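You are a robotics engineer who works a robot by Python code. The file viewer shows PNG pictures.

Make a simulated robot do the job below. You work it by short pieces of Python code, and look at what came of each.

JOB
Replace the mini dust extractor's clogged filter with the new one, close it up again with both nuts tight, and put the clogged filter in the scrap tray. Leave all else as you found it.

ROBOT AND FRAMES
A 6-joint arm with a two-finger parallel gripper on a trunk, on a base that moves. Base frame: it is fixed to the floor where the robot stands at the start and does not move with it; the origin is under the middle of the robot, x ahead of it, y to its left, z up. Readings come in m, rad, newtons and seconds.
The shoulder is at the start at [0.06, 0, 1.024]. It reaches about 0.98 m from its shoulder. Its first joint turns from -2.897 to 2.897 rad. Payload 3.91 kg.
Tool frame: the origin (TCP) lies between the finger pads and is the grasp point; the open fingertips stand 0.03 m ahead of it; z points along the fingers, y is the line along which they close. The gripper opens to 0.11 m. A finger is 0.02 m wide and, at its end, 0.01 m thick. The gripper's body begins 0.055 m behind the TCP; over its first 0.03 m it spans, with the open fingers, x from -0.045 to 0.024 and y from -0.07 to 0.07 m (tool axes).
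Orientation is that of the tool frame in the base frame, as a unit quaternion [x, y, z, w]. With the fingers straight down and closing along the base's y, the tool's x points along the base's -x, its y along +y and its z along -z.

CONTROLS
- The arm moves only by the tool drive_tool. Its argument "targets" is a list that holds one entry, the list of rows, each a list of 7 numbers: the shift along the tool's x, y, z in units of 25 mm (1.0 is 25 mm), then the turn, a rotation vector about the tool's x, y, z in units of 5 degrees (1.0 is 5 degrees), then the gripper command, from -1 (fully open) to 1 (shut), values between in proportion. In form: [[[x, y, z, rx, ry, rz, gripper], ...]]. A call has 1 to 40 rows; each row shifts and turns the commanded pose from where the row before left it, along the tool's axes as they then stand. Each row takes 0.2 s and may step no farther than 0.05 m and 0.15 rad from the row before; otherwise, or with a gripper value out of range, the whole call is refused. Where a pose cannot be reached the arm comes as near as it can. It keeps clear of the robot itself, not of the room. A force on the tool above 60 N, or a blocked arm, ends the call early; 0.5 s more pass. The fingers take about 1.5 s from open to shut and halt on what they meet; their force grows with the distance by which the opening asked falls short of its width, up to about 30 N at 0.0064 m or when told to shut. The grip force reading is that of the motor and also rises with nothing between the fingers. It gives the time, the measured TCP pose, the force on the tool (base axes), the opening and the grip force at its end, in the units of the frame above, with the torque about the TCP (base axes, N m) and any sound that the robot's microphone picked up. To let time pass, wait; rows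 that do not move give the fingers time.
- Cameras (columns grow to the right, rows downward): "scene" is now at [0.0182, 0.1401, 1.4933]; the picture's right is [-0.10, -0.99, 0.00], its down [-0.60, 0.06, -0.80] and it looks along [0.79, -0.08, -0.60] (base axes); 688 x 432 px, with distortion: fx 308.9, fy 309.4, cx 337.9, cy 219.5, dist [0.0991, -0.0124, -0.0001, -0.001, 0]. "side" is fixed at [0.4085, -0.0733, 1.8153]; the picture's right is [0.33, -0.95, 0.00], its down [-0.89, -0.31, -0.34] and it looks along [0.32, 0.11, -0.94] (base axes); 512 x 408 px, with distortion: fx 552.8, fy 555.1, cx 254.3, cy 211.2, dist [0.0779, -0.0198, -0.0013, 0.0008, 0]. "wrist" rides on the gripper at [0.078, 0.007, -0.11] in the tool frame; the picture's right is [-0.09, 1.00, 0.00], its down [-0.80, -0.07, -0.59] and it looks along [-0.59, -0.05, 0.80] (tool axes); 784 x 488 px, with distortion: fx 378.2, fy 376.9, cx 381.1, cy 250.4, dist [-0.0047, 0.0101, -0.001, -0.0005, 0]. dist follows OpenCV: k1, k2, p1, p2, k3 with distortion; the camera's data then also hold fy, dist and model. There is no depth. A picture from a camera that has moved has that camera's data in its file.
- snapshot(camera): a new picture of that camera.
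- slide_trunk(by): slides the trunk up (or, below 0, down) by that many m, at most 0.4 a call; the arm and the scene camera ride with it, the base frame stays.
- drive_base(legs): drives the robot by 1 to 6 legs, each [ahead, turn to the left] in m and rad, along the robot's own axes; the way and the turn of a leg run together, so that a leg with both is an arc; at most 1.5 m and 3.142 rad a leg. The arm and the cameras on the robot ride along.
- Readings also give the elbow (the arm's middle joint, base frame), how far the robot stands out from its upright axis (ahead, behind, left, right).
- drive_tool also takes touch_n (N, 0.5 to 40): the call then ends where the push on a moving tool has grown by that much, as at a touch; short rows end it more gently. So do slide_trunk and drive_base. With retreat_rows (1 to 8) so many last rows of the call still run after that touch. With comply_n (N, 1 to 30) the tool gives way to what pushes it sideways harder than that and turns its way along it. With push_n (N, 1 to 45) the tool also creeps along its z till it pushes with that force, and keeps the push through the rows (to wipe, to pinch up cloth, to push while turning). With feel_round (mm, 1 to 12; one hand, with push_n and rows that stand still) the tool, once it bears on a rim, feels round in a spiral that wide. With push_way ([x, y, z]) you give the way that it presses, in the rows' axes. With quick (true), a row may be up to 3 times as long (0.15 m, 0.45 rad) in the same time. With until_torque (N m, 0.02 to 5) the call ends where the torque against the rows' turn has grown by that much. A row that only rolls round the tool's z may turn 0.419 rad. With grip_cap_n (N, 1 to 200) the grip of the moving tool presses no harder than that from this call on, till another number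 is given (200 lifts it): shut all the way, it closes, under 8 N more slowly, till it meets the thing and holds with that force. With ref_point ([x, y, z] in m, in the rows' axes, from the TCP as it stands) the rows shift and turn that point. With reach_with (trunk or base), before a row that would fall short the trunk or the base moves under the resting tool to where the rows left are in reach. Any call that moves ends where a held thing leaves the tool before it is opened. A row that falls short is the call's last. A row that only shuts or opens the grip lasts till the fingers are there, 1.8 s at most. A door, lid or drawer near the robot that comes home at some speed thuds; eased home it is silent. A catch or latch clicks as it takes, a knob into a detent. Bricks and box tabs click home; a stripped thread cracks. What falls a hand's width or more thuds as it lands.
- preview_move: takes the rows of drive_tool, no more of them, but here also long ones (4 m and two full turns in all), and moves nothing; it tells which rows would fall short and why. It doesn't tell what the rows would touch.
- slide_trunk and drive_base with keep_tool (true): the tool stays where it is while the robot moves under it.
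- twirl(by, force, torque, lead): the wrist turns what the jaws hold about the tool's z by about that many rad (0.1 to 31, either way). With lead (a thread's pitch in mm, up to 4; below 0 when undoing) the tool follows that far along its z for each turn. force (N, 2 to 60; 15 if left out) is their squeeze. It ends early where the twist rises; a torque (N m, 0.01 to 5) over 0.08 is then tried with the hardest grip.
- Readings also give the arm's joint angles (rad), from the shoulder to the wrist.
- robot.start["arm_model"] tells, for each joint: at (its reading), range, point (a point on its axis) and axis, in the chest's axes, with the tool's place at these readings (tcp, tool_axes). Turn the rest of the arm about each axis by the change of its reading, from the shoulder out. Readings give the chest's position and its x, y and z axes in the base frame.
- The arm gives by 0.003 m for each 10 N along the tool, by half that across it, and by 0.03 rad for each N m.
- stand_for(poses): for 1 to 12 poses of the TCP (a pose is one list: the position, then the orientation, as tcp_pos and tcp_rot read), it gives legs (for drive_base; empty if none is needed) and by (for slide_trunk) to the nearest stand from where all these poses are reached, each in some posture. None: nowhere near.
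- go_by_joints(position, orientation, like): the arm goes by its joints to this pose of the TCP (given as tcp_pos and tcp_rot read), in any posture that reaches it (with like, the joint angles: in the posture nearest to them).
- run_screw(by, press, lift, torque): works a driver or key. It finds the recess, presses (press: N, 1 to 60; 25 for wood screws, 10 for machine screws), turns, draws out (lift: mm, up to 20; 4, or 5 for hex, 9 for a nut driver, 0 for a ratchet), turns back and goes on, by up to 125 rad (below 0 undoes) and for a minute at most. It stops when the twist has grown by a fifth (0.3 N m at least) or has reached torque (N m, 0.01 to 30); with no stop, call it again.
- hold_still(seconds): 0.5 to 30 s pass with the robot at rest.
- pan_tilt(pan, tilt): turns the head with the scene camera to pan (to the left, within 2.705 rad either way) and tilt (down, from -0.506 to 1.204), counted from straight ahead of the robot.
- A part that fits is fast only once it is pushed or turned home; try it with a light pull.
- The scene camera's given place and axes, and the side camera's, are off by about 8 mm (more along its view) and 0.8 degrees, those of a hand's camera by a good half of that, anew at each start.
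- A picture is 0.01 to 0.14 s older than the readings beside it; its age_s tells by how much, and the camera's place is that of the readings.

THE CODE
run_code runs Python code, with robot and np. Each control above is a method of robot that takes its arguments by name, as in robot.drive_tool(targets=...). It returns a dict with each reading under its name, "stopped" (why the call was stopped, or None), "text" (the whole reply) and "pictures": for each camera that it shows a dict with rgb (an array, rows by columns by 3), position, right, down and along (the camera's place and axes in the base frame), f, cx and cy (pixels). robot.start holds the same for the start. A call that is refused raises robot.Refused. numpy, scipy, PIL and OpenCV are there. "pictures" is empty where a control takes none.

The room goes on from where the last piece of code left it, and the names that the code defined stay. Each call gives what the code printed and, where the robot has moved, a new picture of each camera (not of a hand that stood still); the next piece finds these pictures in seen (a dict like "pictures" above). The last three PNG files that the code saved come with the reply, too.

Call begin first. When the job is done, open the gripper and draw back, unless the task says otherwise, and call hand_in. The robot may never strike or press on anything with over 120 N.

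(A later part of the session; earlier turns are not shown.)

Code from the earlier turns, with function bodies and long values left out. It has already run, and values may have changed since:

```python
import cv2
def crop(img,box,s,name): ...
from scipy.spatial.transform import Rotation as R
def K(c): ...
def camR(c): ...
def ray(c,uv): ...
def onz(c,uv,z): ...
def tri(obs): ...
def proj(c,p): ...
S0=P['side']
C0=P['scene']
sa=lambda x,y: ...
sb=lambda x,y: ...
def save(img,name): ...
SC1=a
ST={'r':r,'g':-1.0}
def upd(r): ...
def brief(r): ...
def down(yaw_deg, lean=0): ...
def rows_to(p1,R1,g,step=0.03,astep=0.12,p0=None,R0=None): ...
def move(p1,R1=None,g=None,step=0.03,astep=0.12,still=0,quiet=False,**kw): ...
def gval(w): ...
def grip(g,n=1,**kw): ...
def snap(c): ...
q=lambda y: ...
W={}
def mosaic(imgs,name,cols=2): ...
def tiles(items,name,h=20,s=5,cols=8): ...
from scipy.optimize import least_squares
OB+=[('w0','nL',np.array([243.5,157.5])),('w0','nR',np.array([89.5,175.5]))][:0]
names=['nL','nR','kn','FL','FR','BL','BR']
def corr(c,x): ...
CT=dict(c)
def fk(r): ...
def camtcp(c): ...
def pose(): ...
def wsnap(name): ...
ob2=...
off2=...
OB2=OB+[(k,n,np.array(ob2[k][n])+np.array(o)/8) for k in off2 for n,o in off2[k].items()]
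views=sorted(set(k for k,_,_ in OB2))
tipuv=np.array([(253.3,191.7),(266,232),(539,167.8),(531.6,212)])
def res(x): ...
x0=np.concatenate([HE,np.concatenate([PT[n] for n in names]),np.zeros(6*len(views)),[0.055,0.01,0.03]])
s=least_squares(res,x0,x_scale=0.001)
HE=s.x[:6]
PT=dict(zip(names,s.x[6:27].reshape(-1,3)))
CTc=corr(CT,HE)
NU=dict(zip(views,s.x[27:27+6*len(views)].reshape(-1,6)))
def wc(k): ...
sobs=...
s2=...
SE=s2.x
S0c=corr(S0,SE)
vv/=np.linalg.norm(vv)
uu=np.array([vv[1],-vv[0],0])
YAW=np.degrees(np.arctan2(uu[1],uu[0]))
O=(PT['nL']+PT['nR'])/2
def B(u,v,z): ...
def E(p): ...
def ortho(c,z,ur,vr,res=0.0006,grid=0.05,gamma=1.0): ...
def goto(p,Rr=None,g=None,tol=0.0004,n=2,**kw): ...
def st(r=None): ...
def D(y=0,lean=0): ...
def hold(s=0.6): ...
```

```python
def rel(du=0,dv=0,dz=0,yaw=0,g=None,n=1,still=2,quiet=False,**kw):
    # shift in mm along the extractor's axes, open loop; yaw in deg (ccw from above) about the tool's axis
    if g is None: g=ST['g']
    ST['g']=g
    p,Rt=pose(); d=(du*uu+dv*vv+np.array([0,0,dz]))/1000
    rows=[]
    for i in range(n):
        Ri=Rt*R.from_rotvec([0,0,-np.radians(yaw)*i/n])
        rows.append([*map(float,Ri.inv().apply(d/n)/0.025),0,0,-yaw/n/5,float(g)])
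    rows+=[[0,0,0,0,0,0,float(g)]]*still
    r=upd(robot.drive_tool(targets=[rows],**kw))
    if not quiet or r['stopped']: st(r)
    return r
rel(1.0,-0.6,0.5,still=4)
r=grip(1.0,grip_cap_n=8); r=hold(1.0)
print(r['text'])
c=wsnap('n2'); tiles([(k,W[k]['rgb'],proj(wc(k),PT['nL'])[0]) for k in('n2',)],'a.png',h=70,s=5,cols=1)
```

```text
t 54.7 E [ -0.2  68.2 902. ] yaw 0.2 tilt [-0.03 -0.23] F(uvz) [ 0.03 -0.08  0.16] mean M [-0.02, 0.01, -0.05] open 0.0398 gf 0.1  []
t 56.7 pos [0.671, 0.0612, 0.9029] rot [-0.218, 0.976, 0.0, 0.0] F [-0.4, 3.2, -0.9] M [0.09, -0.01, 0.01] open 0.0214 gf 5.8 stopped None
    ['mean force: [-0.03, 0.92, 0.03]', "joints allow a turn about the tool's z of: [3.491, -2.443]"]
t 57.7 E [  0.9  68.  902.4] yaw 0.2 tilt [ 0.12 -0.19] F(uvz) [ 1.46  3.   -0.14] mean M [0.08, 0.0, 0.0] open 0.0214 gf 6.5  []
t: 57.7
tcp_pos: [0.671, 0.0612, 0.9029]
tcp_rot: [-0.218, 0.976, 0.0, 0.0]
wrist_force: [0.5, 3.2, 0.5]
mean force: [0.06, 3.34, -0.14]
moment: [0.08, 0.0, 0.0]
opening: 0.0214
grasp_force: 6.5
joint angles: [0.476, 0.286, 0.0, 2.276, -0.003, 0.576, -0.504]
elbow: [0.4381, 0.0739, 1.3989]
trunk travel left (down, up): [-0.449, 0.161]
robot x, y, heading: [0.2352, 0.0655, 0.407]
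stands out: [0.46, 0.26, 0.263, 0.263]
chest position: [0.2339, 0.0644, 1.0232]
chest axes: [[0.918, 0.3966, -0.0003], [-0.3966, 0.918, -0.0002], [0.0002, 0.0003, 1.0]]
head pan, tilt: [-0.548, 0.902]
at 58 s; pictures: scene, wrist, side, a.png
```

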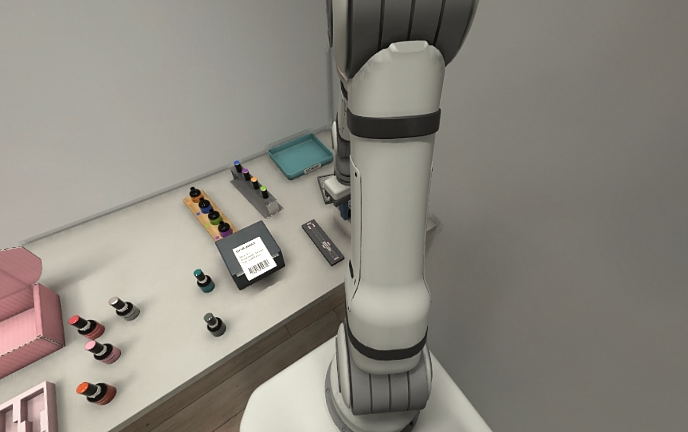

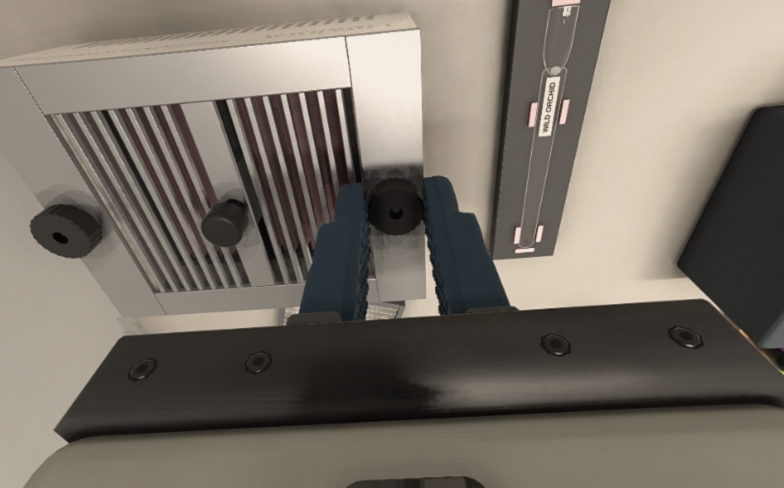

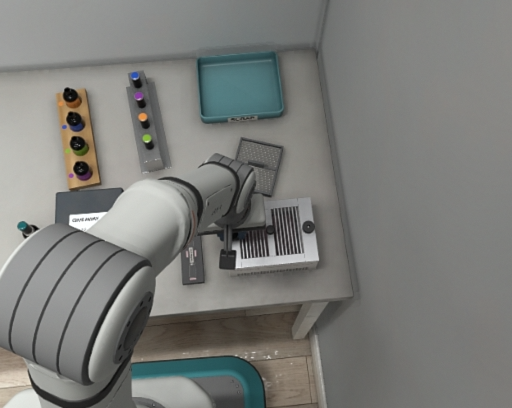

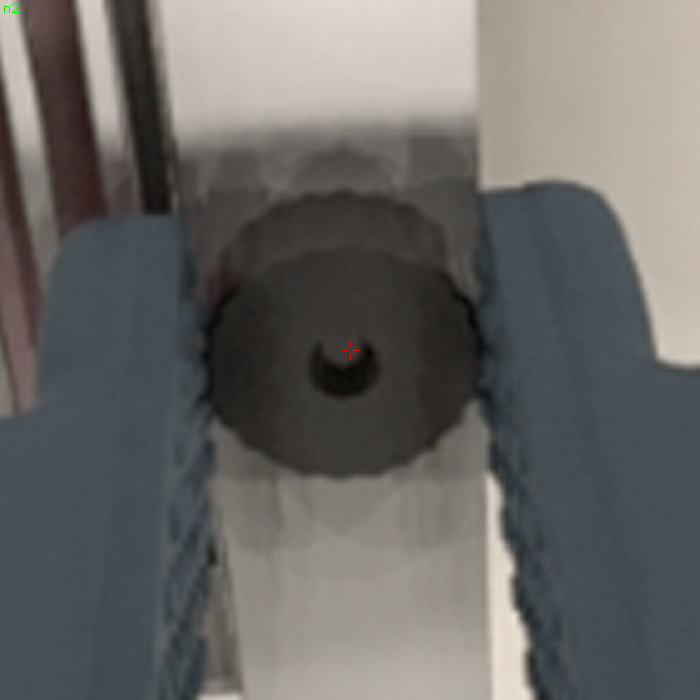

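```python
rel(0.2,0.45,0,still=4)
rel(0,0,0,still=6,grip_cap_n=200)
for i in range(8):
    r=rel(yaw=2.5,still=3)
    if abs(r['moment'][2])>0.6: break
c=wsnap('n3'); tiles([(k,W[k]['rgb'],proj(wc(k),PT['nL'])[0]) for k in('n3',)],'a.png',h=70,s=5,cols=1)
```

```text
t 58.8 E [  0.   68.5 902. ] yaw 0.2 tilt [ 0.02 -0.13] F(uvz) [ 1.39  2.92 -0.29] mean M [0.08, 0.02, -0.02] open 0.0214 gf 7.3  []
t 60.7 E [  0.9  68.1 902.4] yaw 0.2 tilt [ 0.13 -0.17] F(uvz) [-0.19  0.55 -0.14] mean M [-0.01, -0.03, -0.01] open 0.0208 gf 28.5  []
t 61.6 E [  0.5  68.  902.4] yaw 2.7 tilt [ 0.04 -0.09] F(uvz) [-0.69 -0.27 -2.96] mean M [0.03, 0.01, -0.07] open 0.0208 gf 28.0  []
t 62.5 E [  1.3  67.8 902.9] yaw 5.3 tilt [ 0.12 -0.06] F(uvz) [-1.14 -0.15 -2.83] mean M [0.02, 0.01, -0.02] open 0.0208 gf 28.5  []
t 63.4 E [  0.4  68.5 901.7] yaw 7.7 tilt [-0.07 -0.07] F(uvz) [-0.68  1.32 -0.93] mean M [-0.06, -0.04, -0.01] open 0.0208 gf 28.2  []
t 64.3 E [  0.4  68.1 902.4] yaw 10.2 tilt [-0.01 -0.06] F(uvz) [-0.62 -0.04 -2.4 ] mean M [0.01, -0.05, -0.02] open 0.0208 gf 28.5  []
t 65.2 E [  0.3  68.2 901.7] yaw 12.7 tilt [-0.06 -0.04] F(uvz) [ 0.07  1.86 -1.46] mean M [-0.04, -0.01, 0.0] open 0.0208 gf 27.8  []
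t 66.1 E [  0.4  68.4 901.7] yaw 15.3 tilt [-0.07 -0.06] F(uvz) [-0.43  0.42 -0.04] mean M [0.01, -0.02, 0.0] open 0.0208 gf 29.2  []
t 67.0 E [  0.4  68.4 901.7] yaw 17.6 tilt [-0.07 -0.07] F(uvz) [-0.15  2.01 -0.51] mean M [-0.03, 0.02, -0.03] open 0.0208 gf 28.5  []
t 67.9 E [  0.3  68.4 901.9] yaw 20.2 tilt [ 0.02 -0.11] F(uvz) [ 1.74 -1.85 -0.01] mean M [0.0, 0.01, -0.02] open 0.0208 gf 28.0  []
at 68 s; pictures: scene, wrist, side, a.png
```

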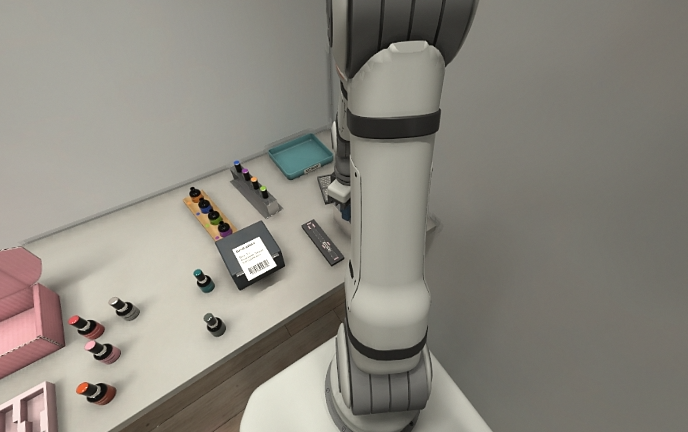

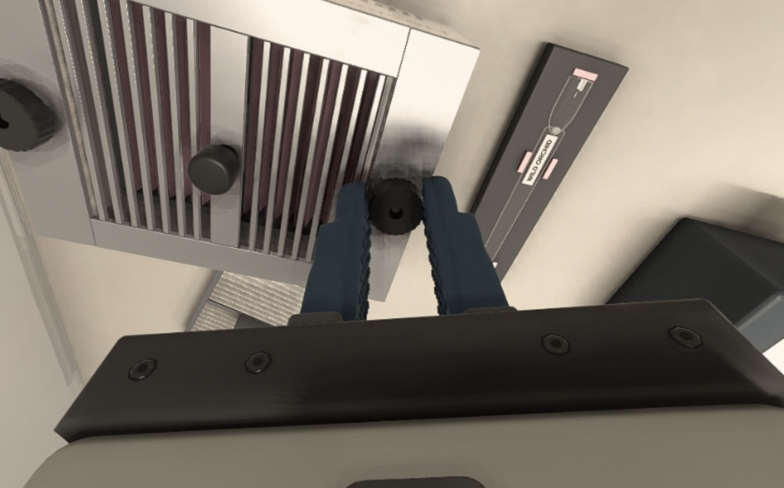

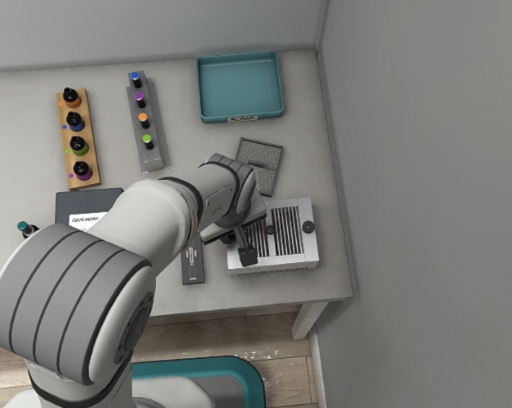

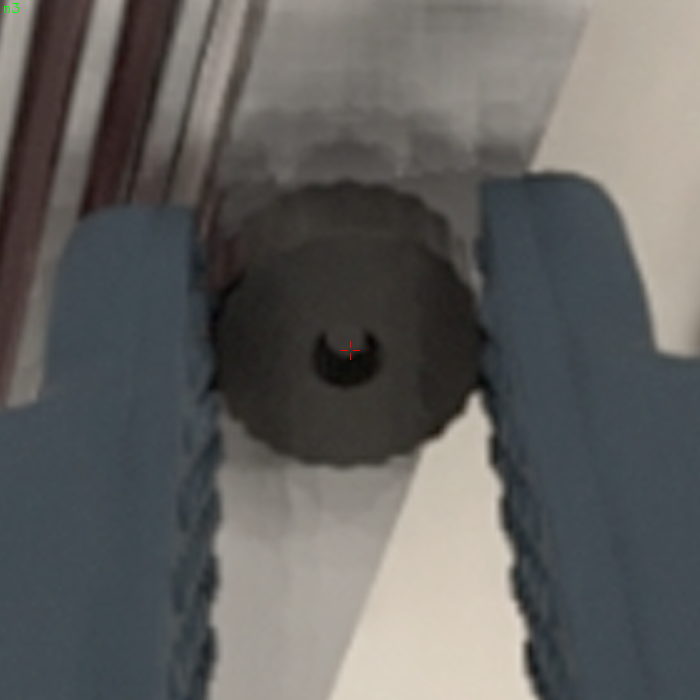

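```python
t0=ST['r']['t']
r=upd(robot.twirl(by=-3.0,force=15,lead=-0.7)); print(r['text']); st(r)
c=wsnap('n4'); tiles([(k,W[k]['rgb'],proj(wc(k),PT['nL'])[0]) for k in('n4',)],'a.png',h=70,s=5,cols=1)
```

```text
t: 84.1
tcp_pos: [0.671, 0.061, 0.9033]
tcp_rot: [0.752, -0.659, 0.002, -0.002]
wrist_force: [0.6, 0.6, 0.1]
mean force: [-0.06, -0.06, 0.28]
moment: [0.0, -0.01, 0.04]
opening: 0.0338
grasp_force: 0.2
joint angles: [0.476, 0.284, 0.0, 2.279, -0.002, 0.572, -1.77]
elbow: [0.4327, 0.0781, 1.3966]
trunk travel left (down, up): [-0.449, 0.161]
robot x, y, heading: [0.2352, 0.0655, 0.407]
stands out: [0.461, 0.26, 0.263, 0.275]
chest position: [0.2338, 0.0641, 1.0232]
chest axes: [[0.918, 0.3966, -0.0001], [-0.3966, 0.918, 0.0], [0.0001, 0.0, 1.0]]
head pan, tilt: [-0.548, 0.902]
fingers rolled: -3.002
strokes: 3
t 84.1 E [  0.4  68.1 902.5] yaw 72.7 tilt [ 0.3  -0.23] F(uvz) [-0.08 -0.03  0.28] mean M [0.0, -0.01, 0.04] open 0.0338 gf 0.2  []
at 84 s; pictures: scene, wrist, side, a.png
```

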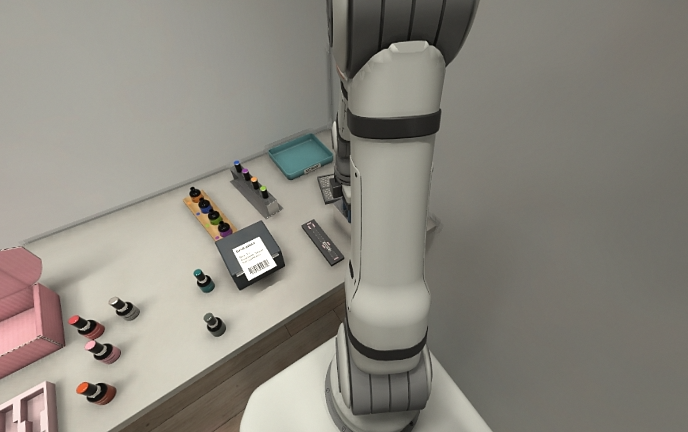

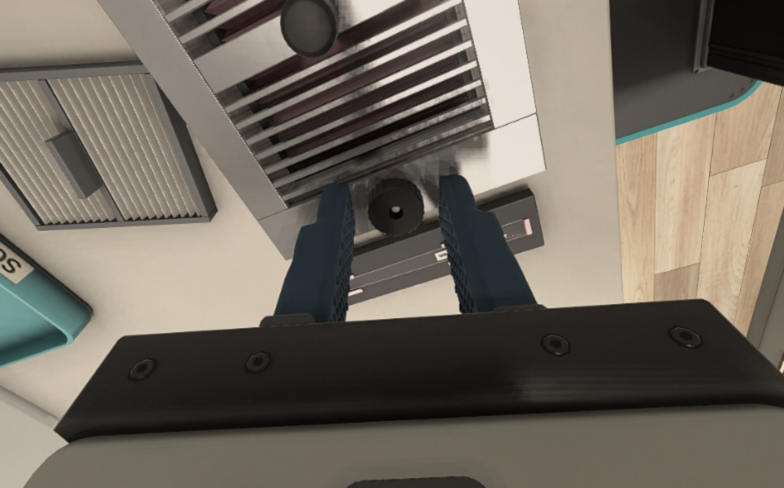

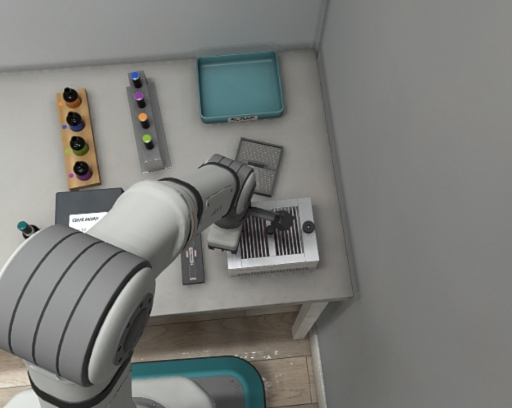

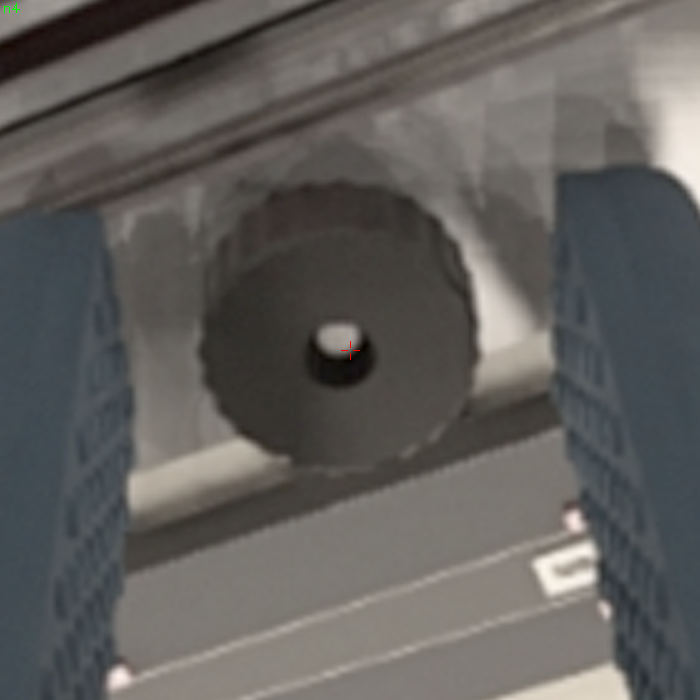

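```python
rel(yaw=-102.7,n=6)
TOT={'L':3.35}
r=upd(robot.twirl(by=-12.56,force=15,lead=-0.7)); print(r['text'].split('head pan')[1]); st(r)
c=wsnap('n5'); tiles([(k,W[k]['rgb'],proj(wc(k),PT['nL'])[0]) for k in('n5',)],'a.png',h=70,s=5,cols=1)
```

```text
t 86.2 E [ -0.5  68.3 903. ] yaw -30.3 tilt [-0.02 -0.24] F(uvz) [-0.31  0.1   1.01] mean M [0.04, 0.01, -0.04] open 0.0206 gf 30.2  []
, tilt: [-0.548, 0.902]
fingers rolled: -12.566
strokes: 6
t 140.9 E [  0.3  68.7 903.9] yaw -30.6 tilt [ 0.02 -0.51] F(uvz) [-0.03 -0.12  0.24] mean M [0.01, 0.01, -0.01] open 0.0331 gf 0.1  []
at 141 s; pictures: scene, wrist, side, a.png
```

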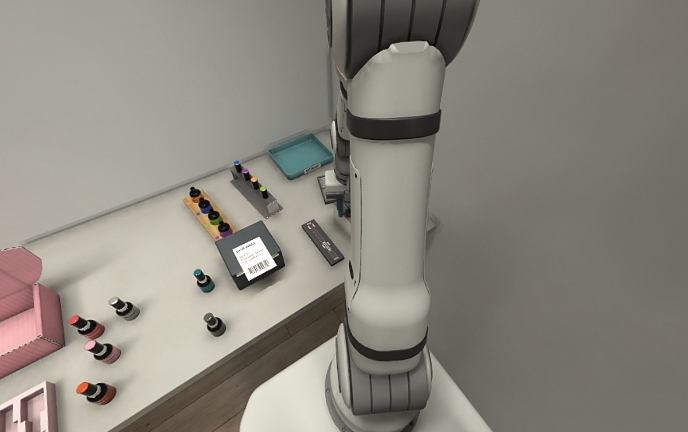

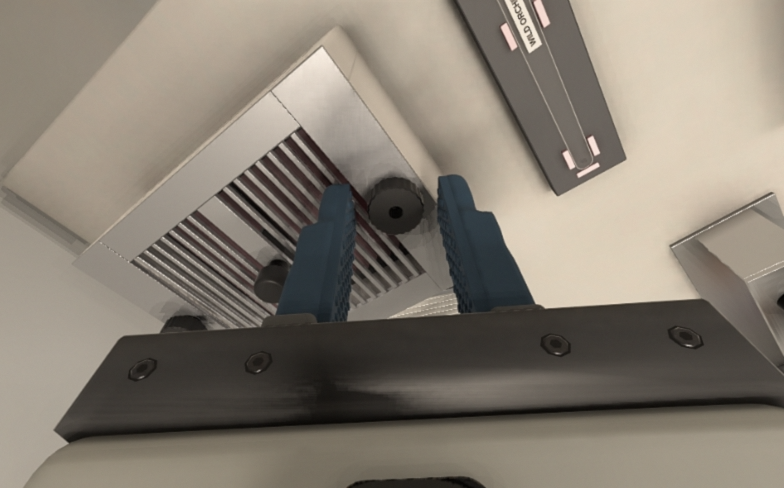

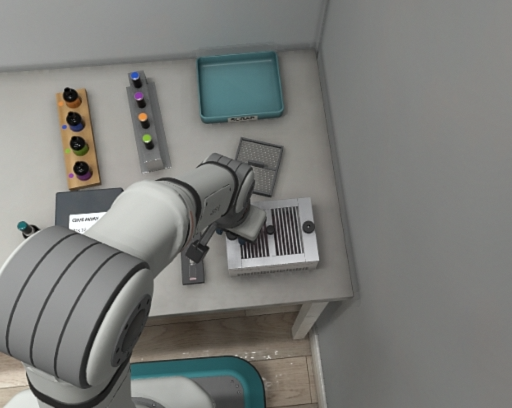

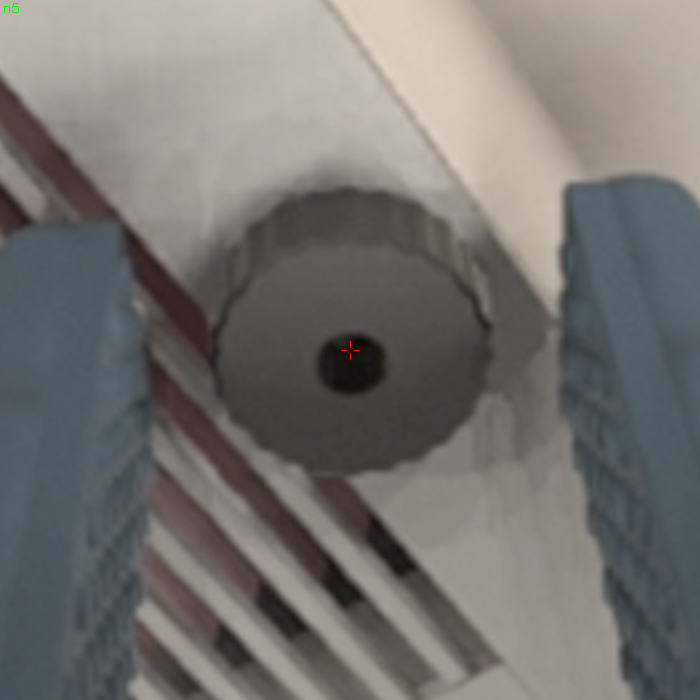

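```python
def twirl(**kw):
    r=upd(robot.twirl(**kw)); print(r['text'].split('head pan')[1].split('\n')[1:]); st(r)
    ST['g']=1.0 if r['grasp_force']>3 else gval(r['opening']); return r
r=twirl(by=-20,force=15,lead=-0.7)
c=wsnap('n6'); tiles([(k,W[k]['rgb'],proj(wc(k),PT['nL'])[0]) for k in('n6',)],'a.png',h=70,s=5,cols=1)
```

```text
['fingers rolled: -8.901', 'strokes: 4', 'stopped: it has come off its thread and is still held']
t 173.4 E [  0.1  68.1 910.2] yaw 119.6 tilt [ 0.23 -0.23] F(uvz) [ 0.39  0.37 -0.1 ]  M [-0.03, 0.01, -0.01] open 0.0212 gf 13.5 it has come off its thread and is still held []
at 173 s; pictures: scene, wrist, side, a.png
```

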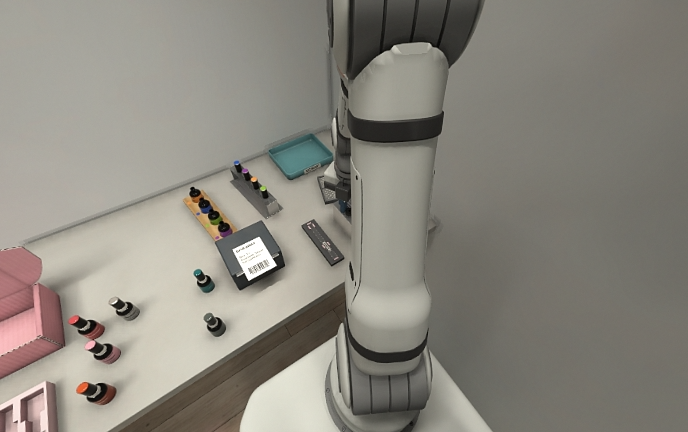

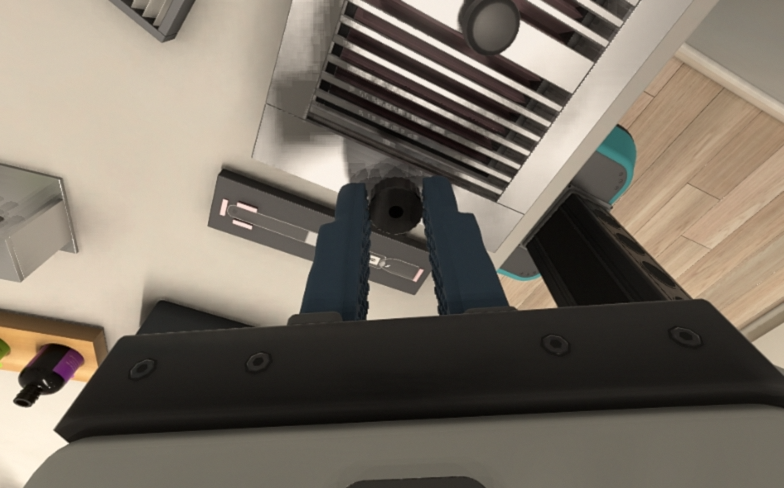

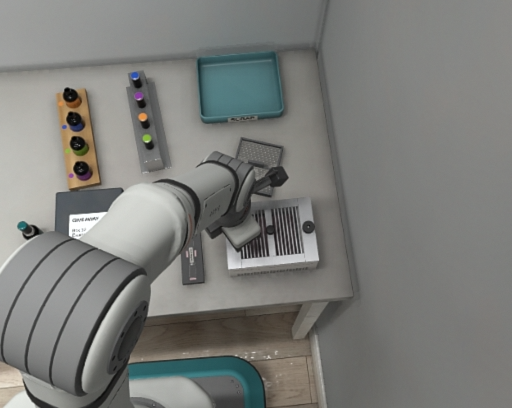

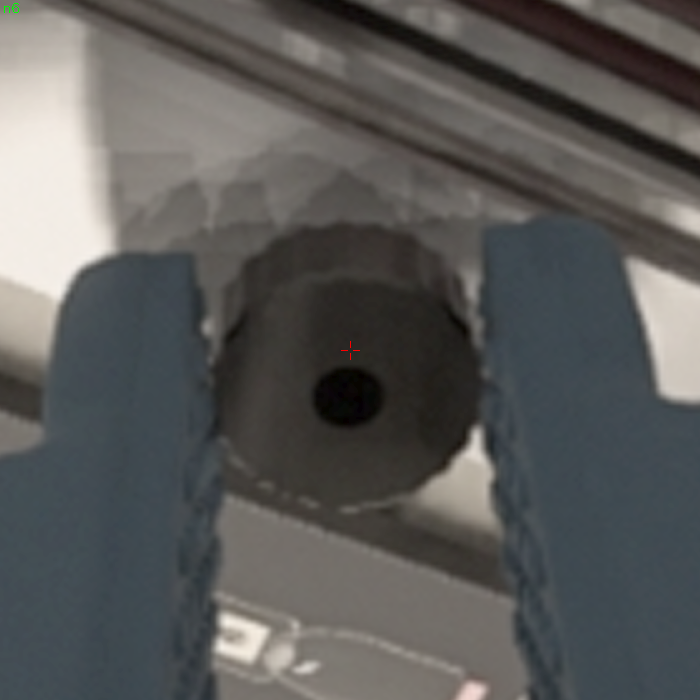

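```python
rel(dz=15,n=5,g=1.0,grip_cap_n=20)
rel(dz=25,n=2)
move(B(0,0.0682,0.95),D(0),quiet=True,still=1)
c=wsnap('n7'); save(c['rgb'],'b.png')
move(B(0.135,0.105,0.95),D(0),quiet=True)
goto(B(0.135,0.105,0.85),D(0),n=1)
c=wsnap('n8'); save(c['rgb'],'a.png')
```

```text
t 174.9 E [ -0.   68.2 926.6] yaw 119.6 tilt [ 0.23 -0.24] F(uvz) [-0.06 -0.15 -0.31] mean M [-0.02, -0.02, 0.01] open 0.0207 gf 18.0  []
t 175.9 E [  0.4  68.3 951.3] yaw 119.6 tilt [ 0.22 -0.24] F(uvz) [0.58 0.11 0.1 ] mean M [-0.01, -0.01, -0.03] open 0.0207 gf 17.8  []
t 183.1 E [134.9 104.3 849.6] yaw -0.0 tilt [0.07 0.16] F(uvz) [0.1  1.17 0.  ]  M [0.01, 0.03, -0.01] open 0.0207 gf 17.9  []
at 183 s; pictures: scene, wrist, side, b.png, a.png
```

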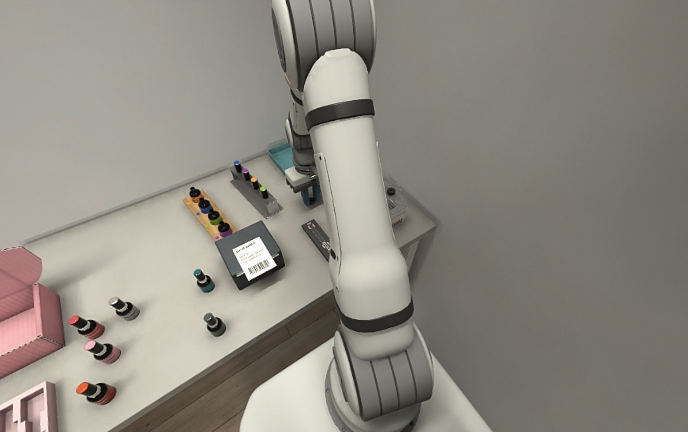

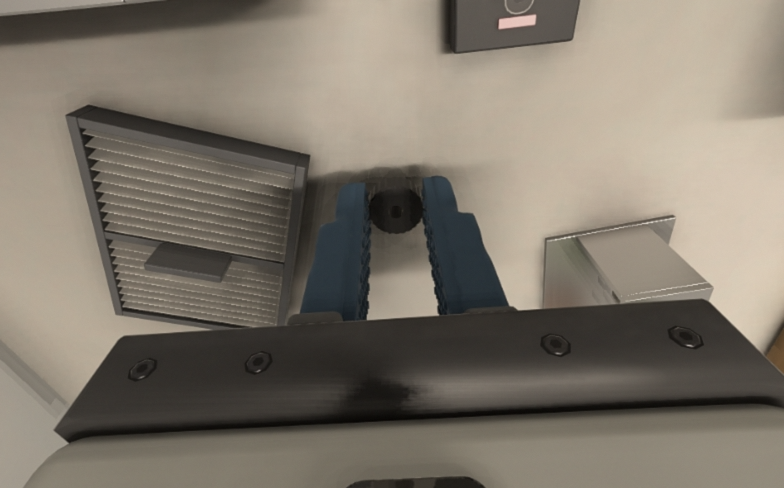

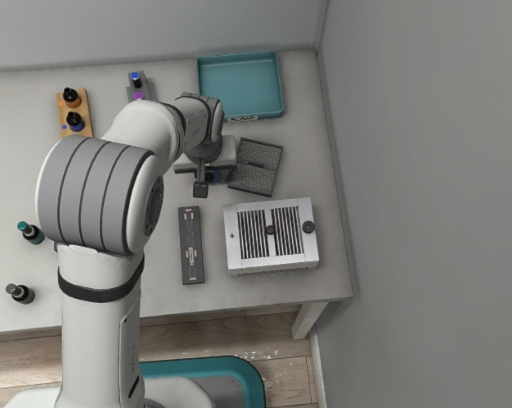

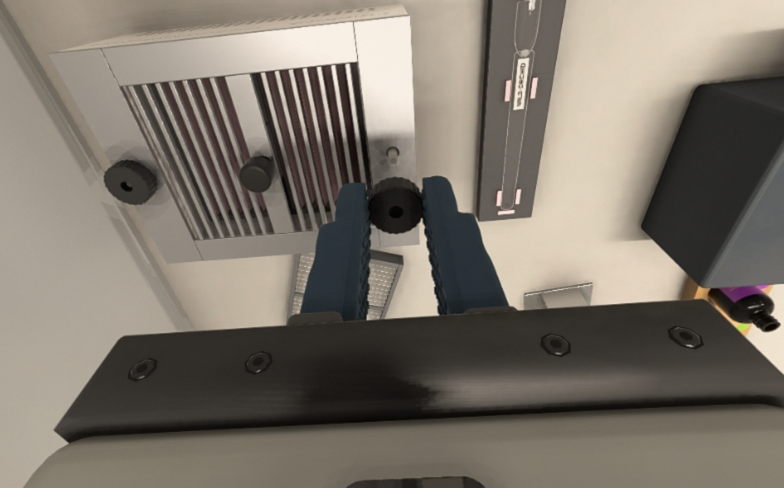

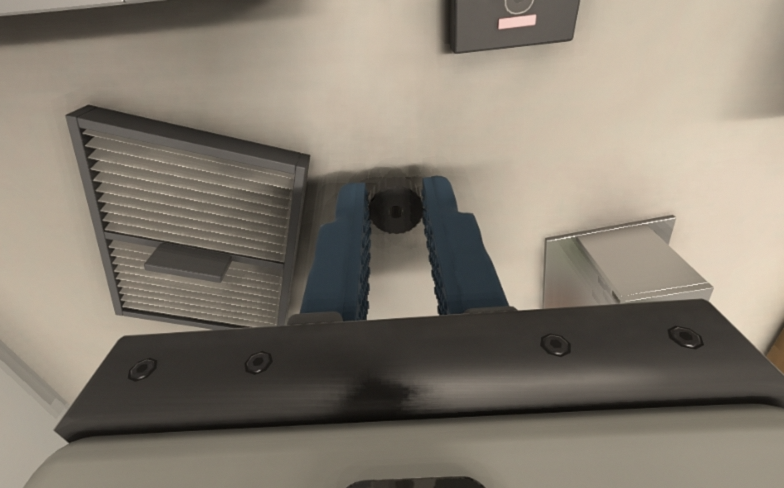

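```python
r=rel(dz=-24,n=16,still=0,touch_n=2.5)
hold()
NUT={'L':pose()}
r=rel(g=gval(0.036),still=4)
c=wsnap('n9')
rel(dz=30,n=4); c=wsnap('n10')
rel(dz=90,n=4)
tiles([(k,W[k]['rgb'],(396,200)) for k in('n8','n9','n10')],'a.png',h=60,s=4,cols=3)
```

```text
t 185.9 E [134.4 104.4 834.4] yaw 0.0 tilt [-0.09  0.2 ] F(uvz) [-0.13 -0.27  0.7 ]  M [-0.06, 0.02, -0.01] open 0.0207 gf 18.2 stopped in row 11: the force on the tool changed by as much as was asked; the commanded pose now lies on the row's line, as far along as the tool got []
t 186.5 E [134.4 104.4 834.4] yaw 0.0 tilt [-0.09  0.2 ] F(uvz) [-0.36  0.28  0.71] mean M [0.0, 0.0, 0.0] open 0.0207 gf 17.9  []
t 188.0 E [134.9 103.5 834.8] yaw -0.0 tilt [-0.18 -0.27] F(uvz) [ 0.09 -0.04  0.19] mean M [0.0, 0.0, -0.01] open 0.0357 gf 0.0  []
t 189.3 E [134.8 105.1 863.6] yaw -0.0 tilt [-0.29 -0.23] F(uvz) [0.48 0.06 0.49] mean M [-0.01, -0.05, 0.01] open 0.0357 gf 0.1  []
t 190.7 E [135.4 103.9 955. ] yaw -0.1 tilt [-0.18 -0.26] F(uvz) [-0.82 -0.22  0.53] mean M [0.01, 0.02, 0.03] open 0.0357 gf 0.0  []
at 191 s; pictures: scene, wrist, side, a.png
```

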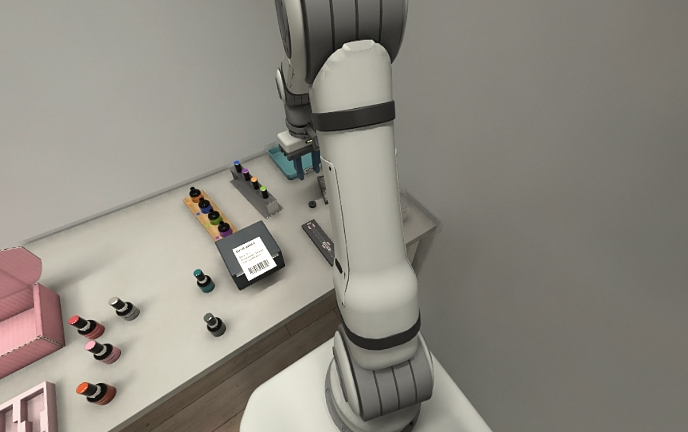

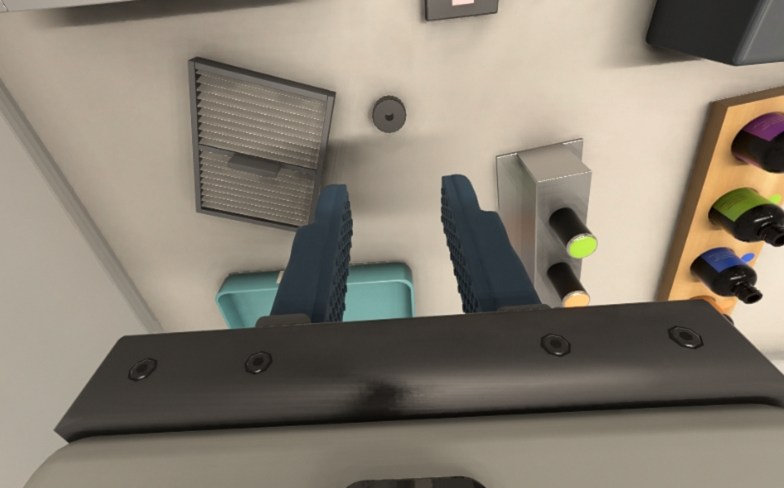

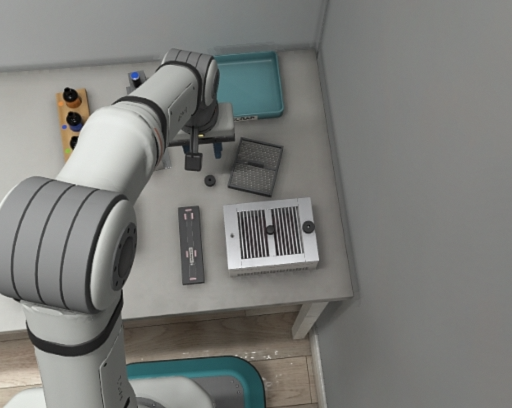

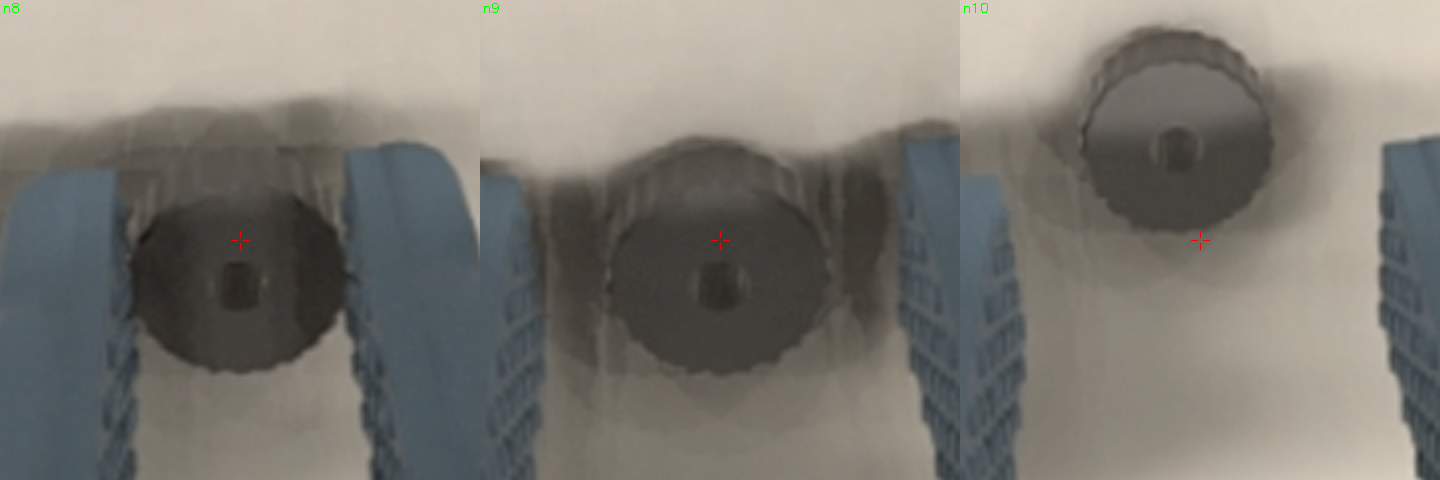

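```python
crop(S0['rgb'],(290,0,370,80),8,'a.png'); crop(C0['rgb'],(290,0,370,210),4,'b.png')
save(ortho(wc('w3'),0.80,(-0.16,0.25),(-0.22,0.0),res=0.0004,grid=0.02),'c.png')
```

```text
at 191 s; pictures: a.png, b.png, c.png
```

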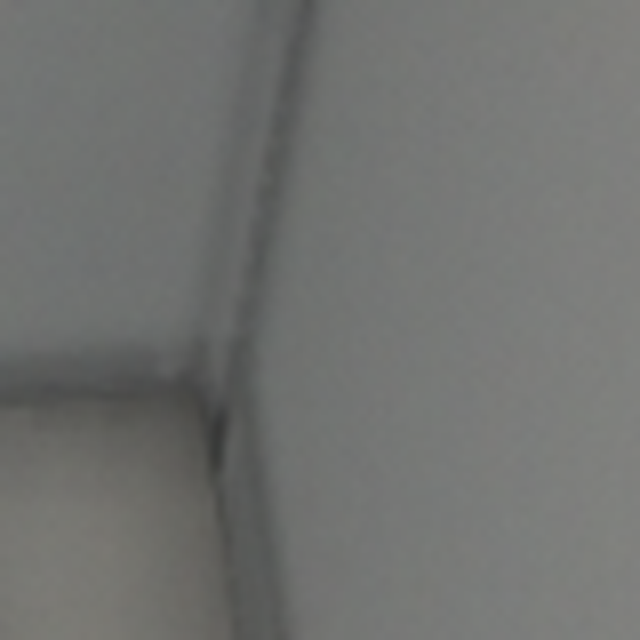

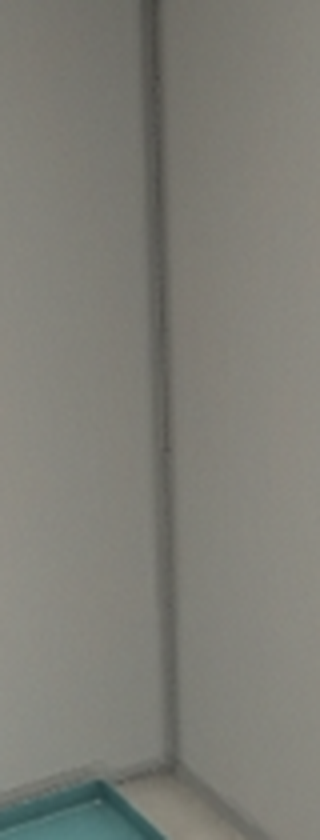

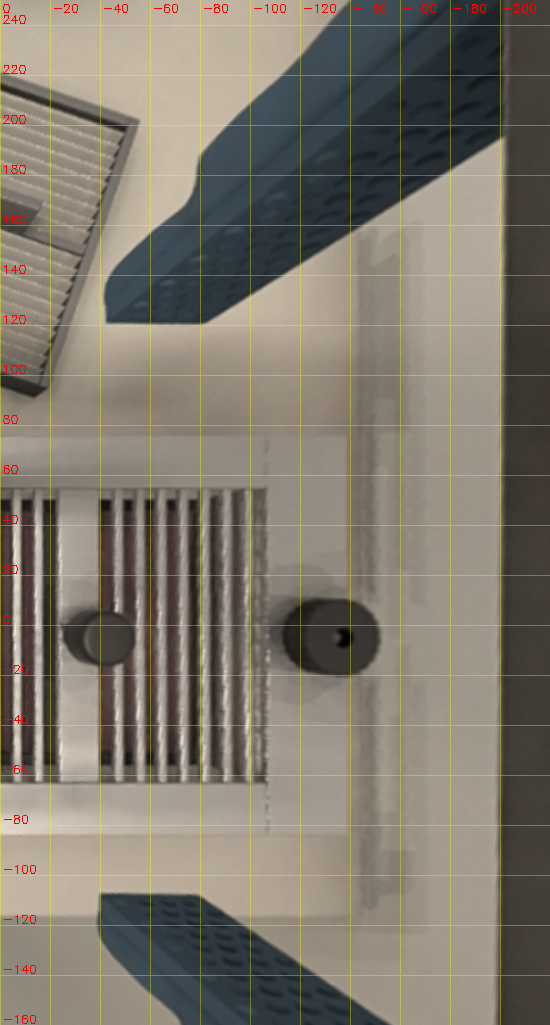

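```python
move(B(0.0,0.05,0.955),D(-90),quiet=True)
goto(B(0.0,-0.03,0.94),D(-125),n=0)
sc=corr(snap('side'),SE)
save(np.hstack([ortho(sc,z,(-0.15,0.15),(-0.2,0.1),res=0.0005,grid=0.02) for z in(1.03,1.145)]),'a.png')
crop(sc['rgb'],(200,100,400,300),5,'b.png')
```

```text
t 195.5 E [  0.6 -30.4 939.8] yaw -125.1 tilt [-0.12  0.24] F(uvz) [ 0.5  -0.12 -0.3 ]  M [-0.03, 0.0, 0.0] open 0.0357 gf 0.0  []
at 195 s; pictures: scene, wrist, side, a.png, b.png
```

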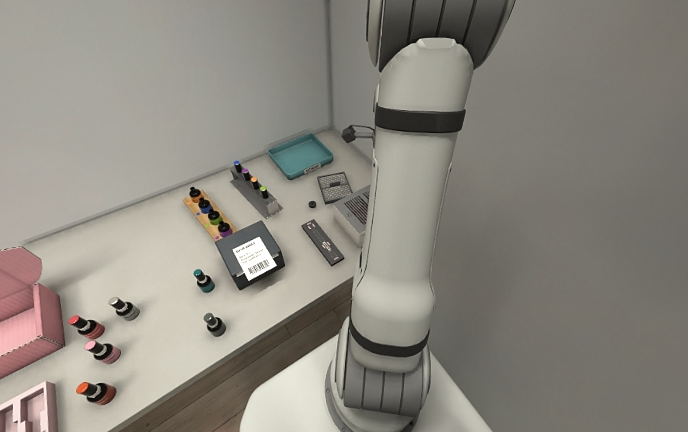

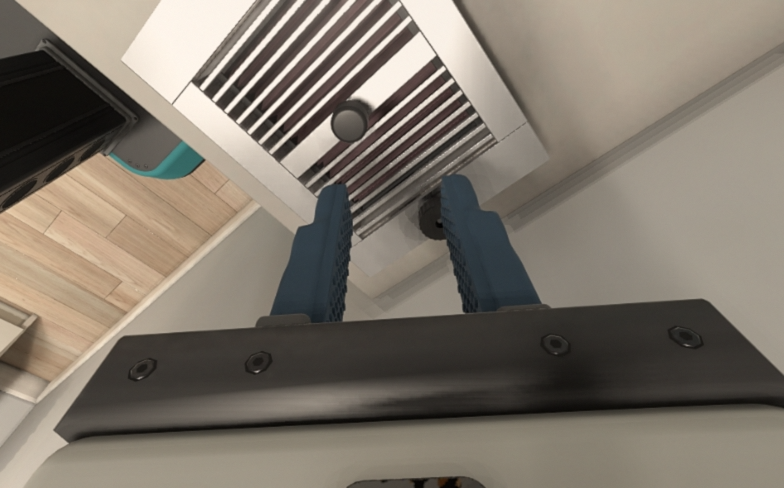

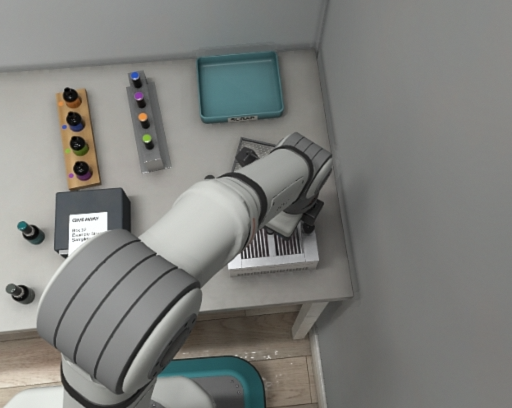

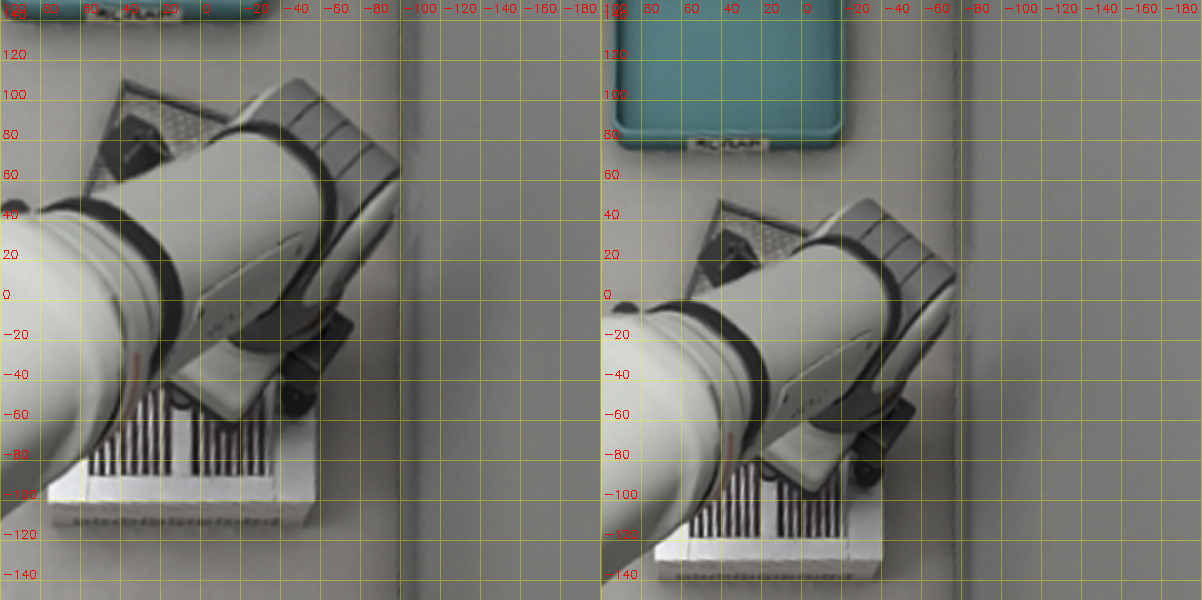

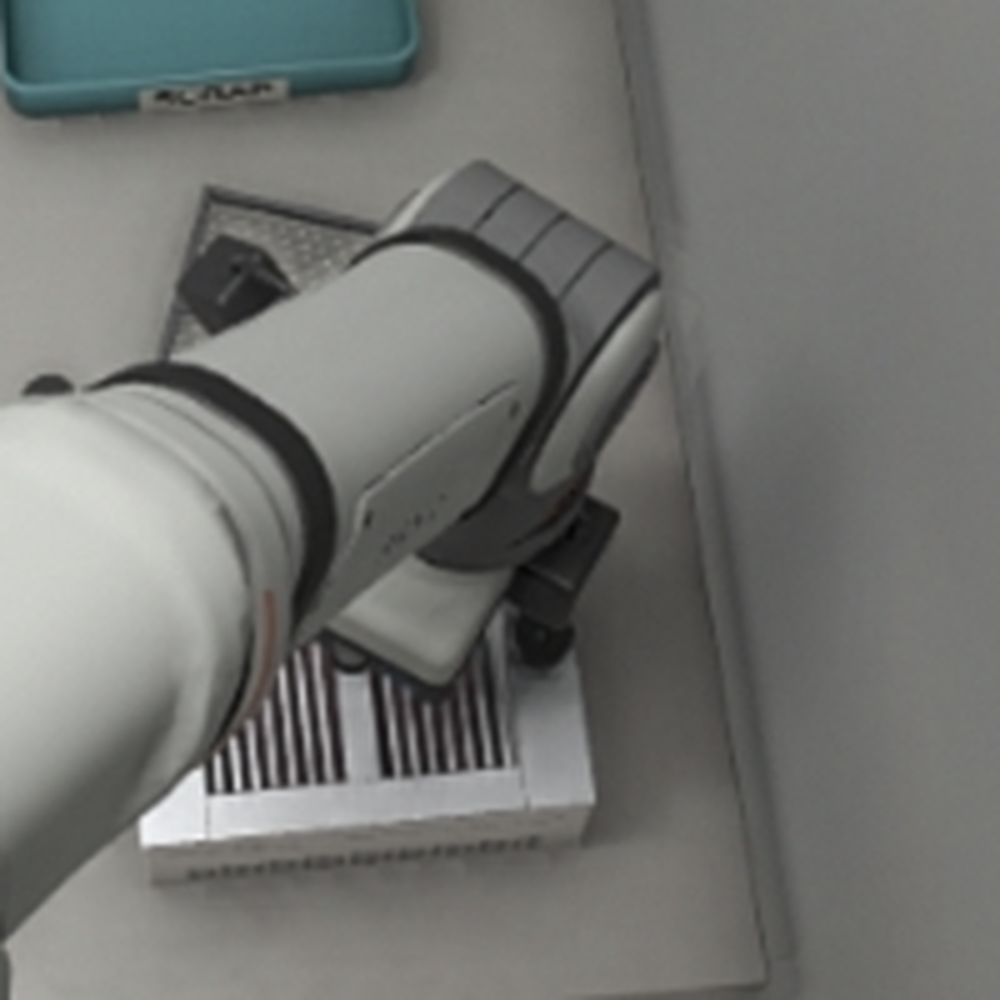

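```python
move(B(0.0,-0.03,0.94),D(-165),quiet=True)
goto(B(0.0004,-0.0682,0.93),D(-165),step=0.01,n=1,touch_n=5); wsnap('r0')
goto(B(0.0004,-0.0682,0.902),D(-165),step=0.005,touch_n=4,n=1); wsnap('r1')
tiles([(k,W[k]['rgb'],(396,212)) for k in('r0','r1')],'a.png',h=70,s=5,cols=2)
print(proj(wc('r1'),PT['nR']))
```

```text
t 199.9 E [  2.  -68.1 930. ] yaw -164.9 tilt [-0.11 -0.06] F(uvz) [0.8  0.07 0.4 ]  M [0.03, -0.02, 0.02] open 0.0357 gf 0.1  []
t 202.1 E [  0.5 -68.1 902.3] yaw -165.3 tilt [-0.1  -0.16] F(uvz) [-0.37  0.39 -0.4 ]  M [-0.02, 0.01, 0.02] open 0.0357 gf 0.0  []
[[396.2998 213.3361]]
at 202 s; pictures: scene, wrist, side, a.png
```

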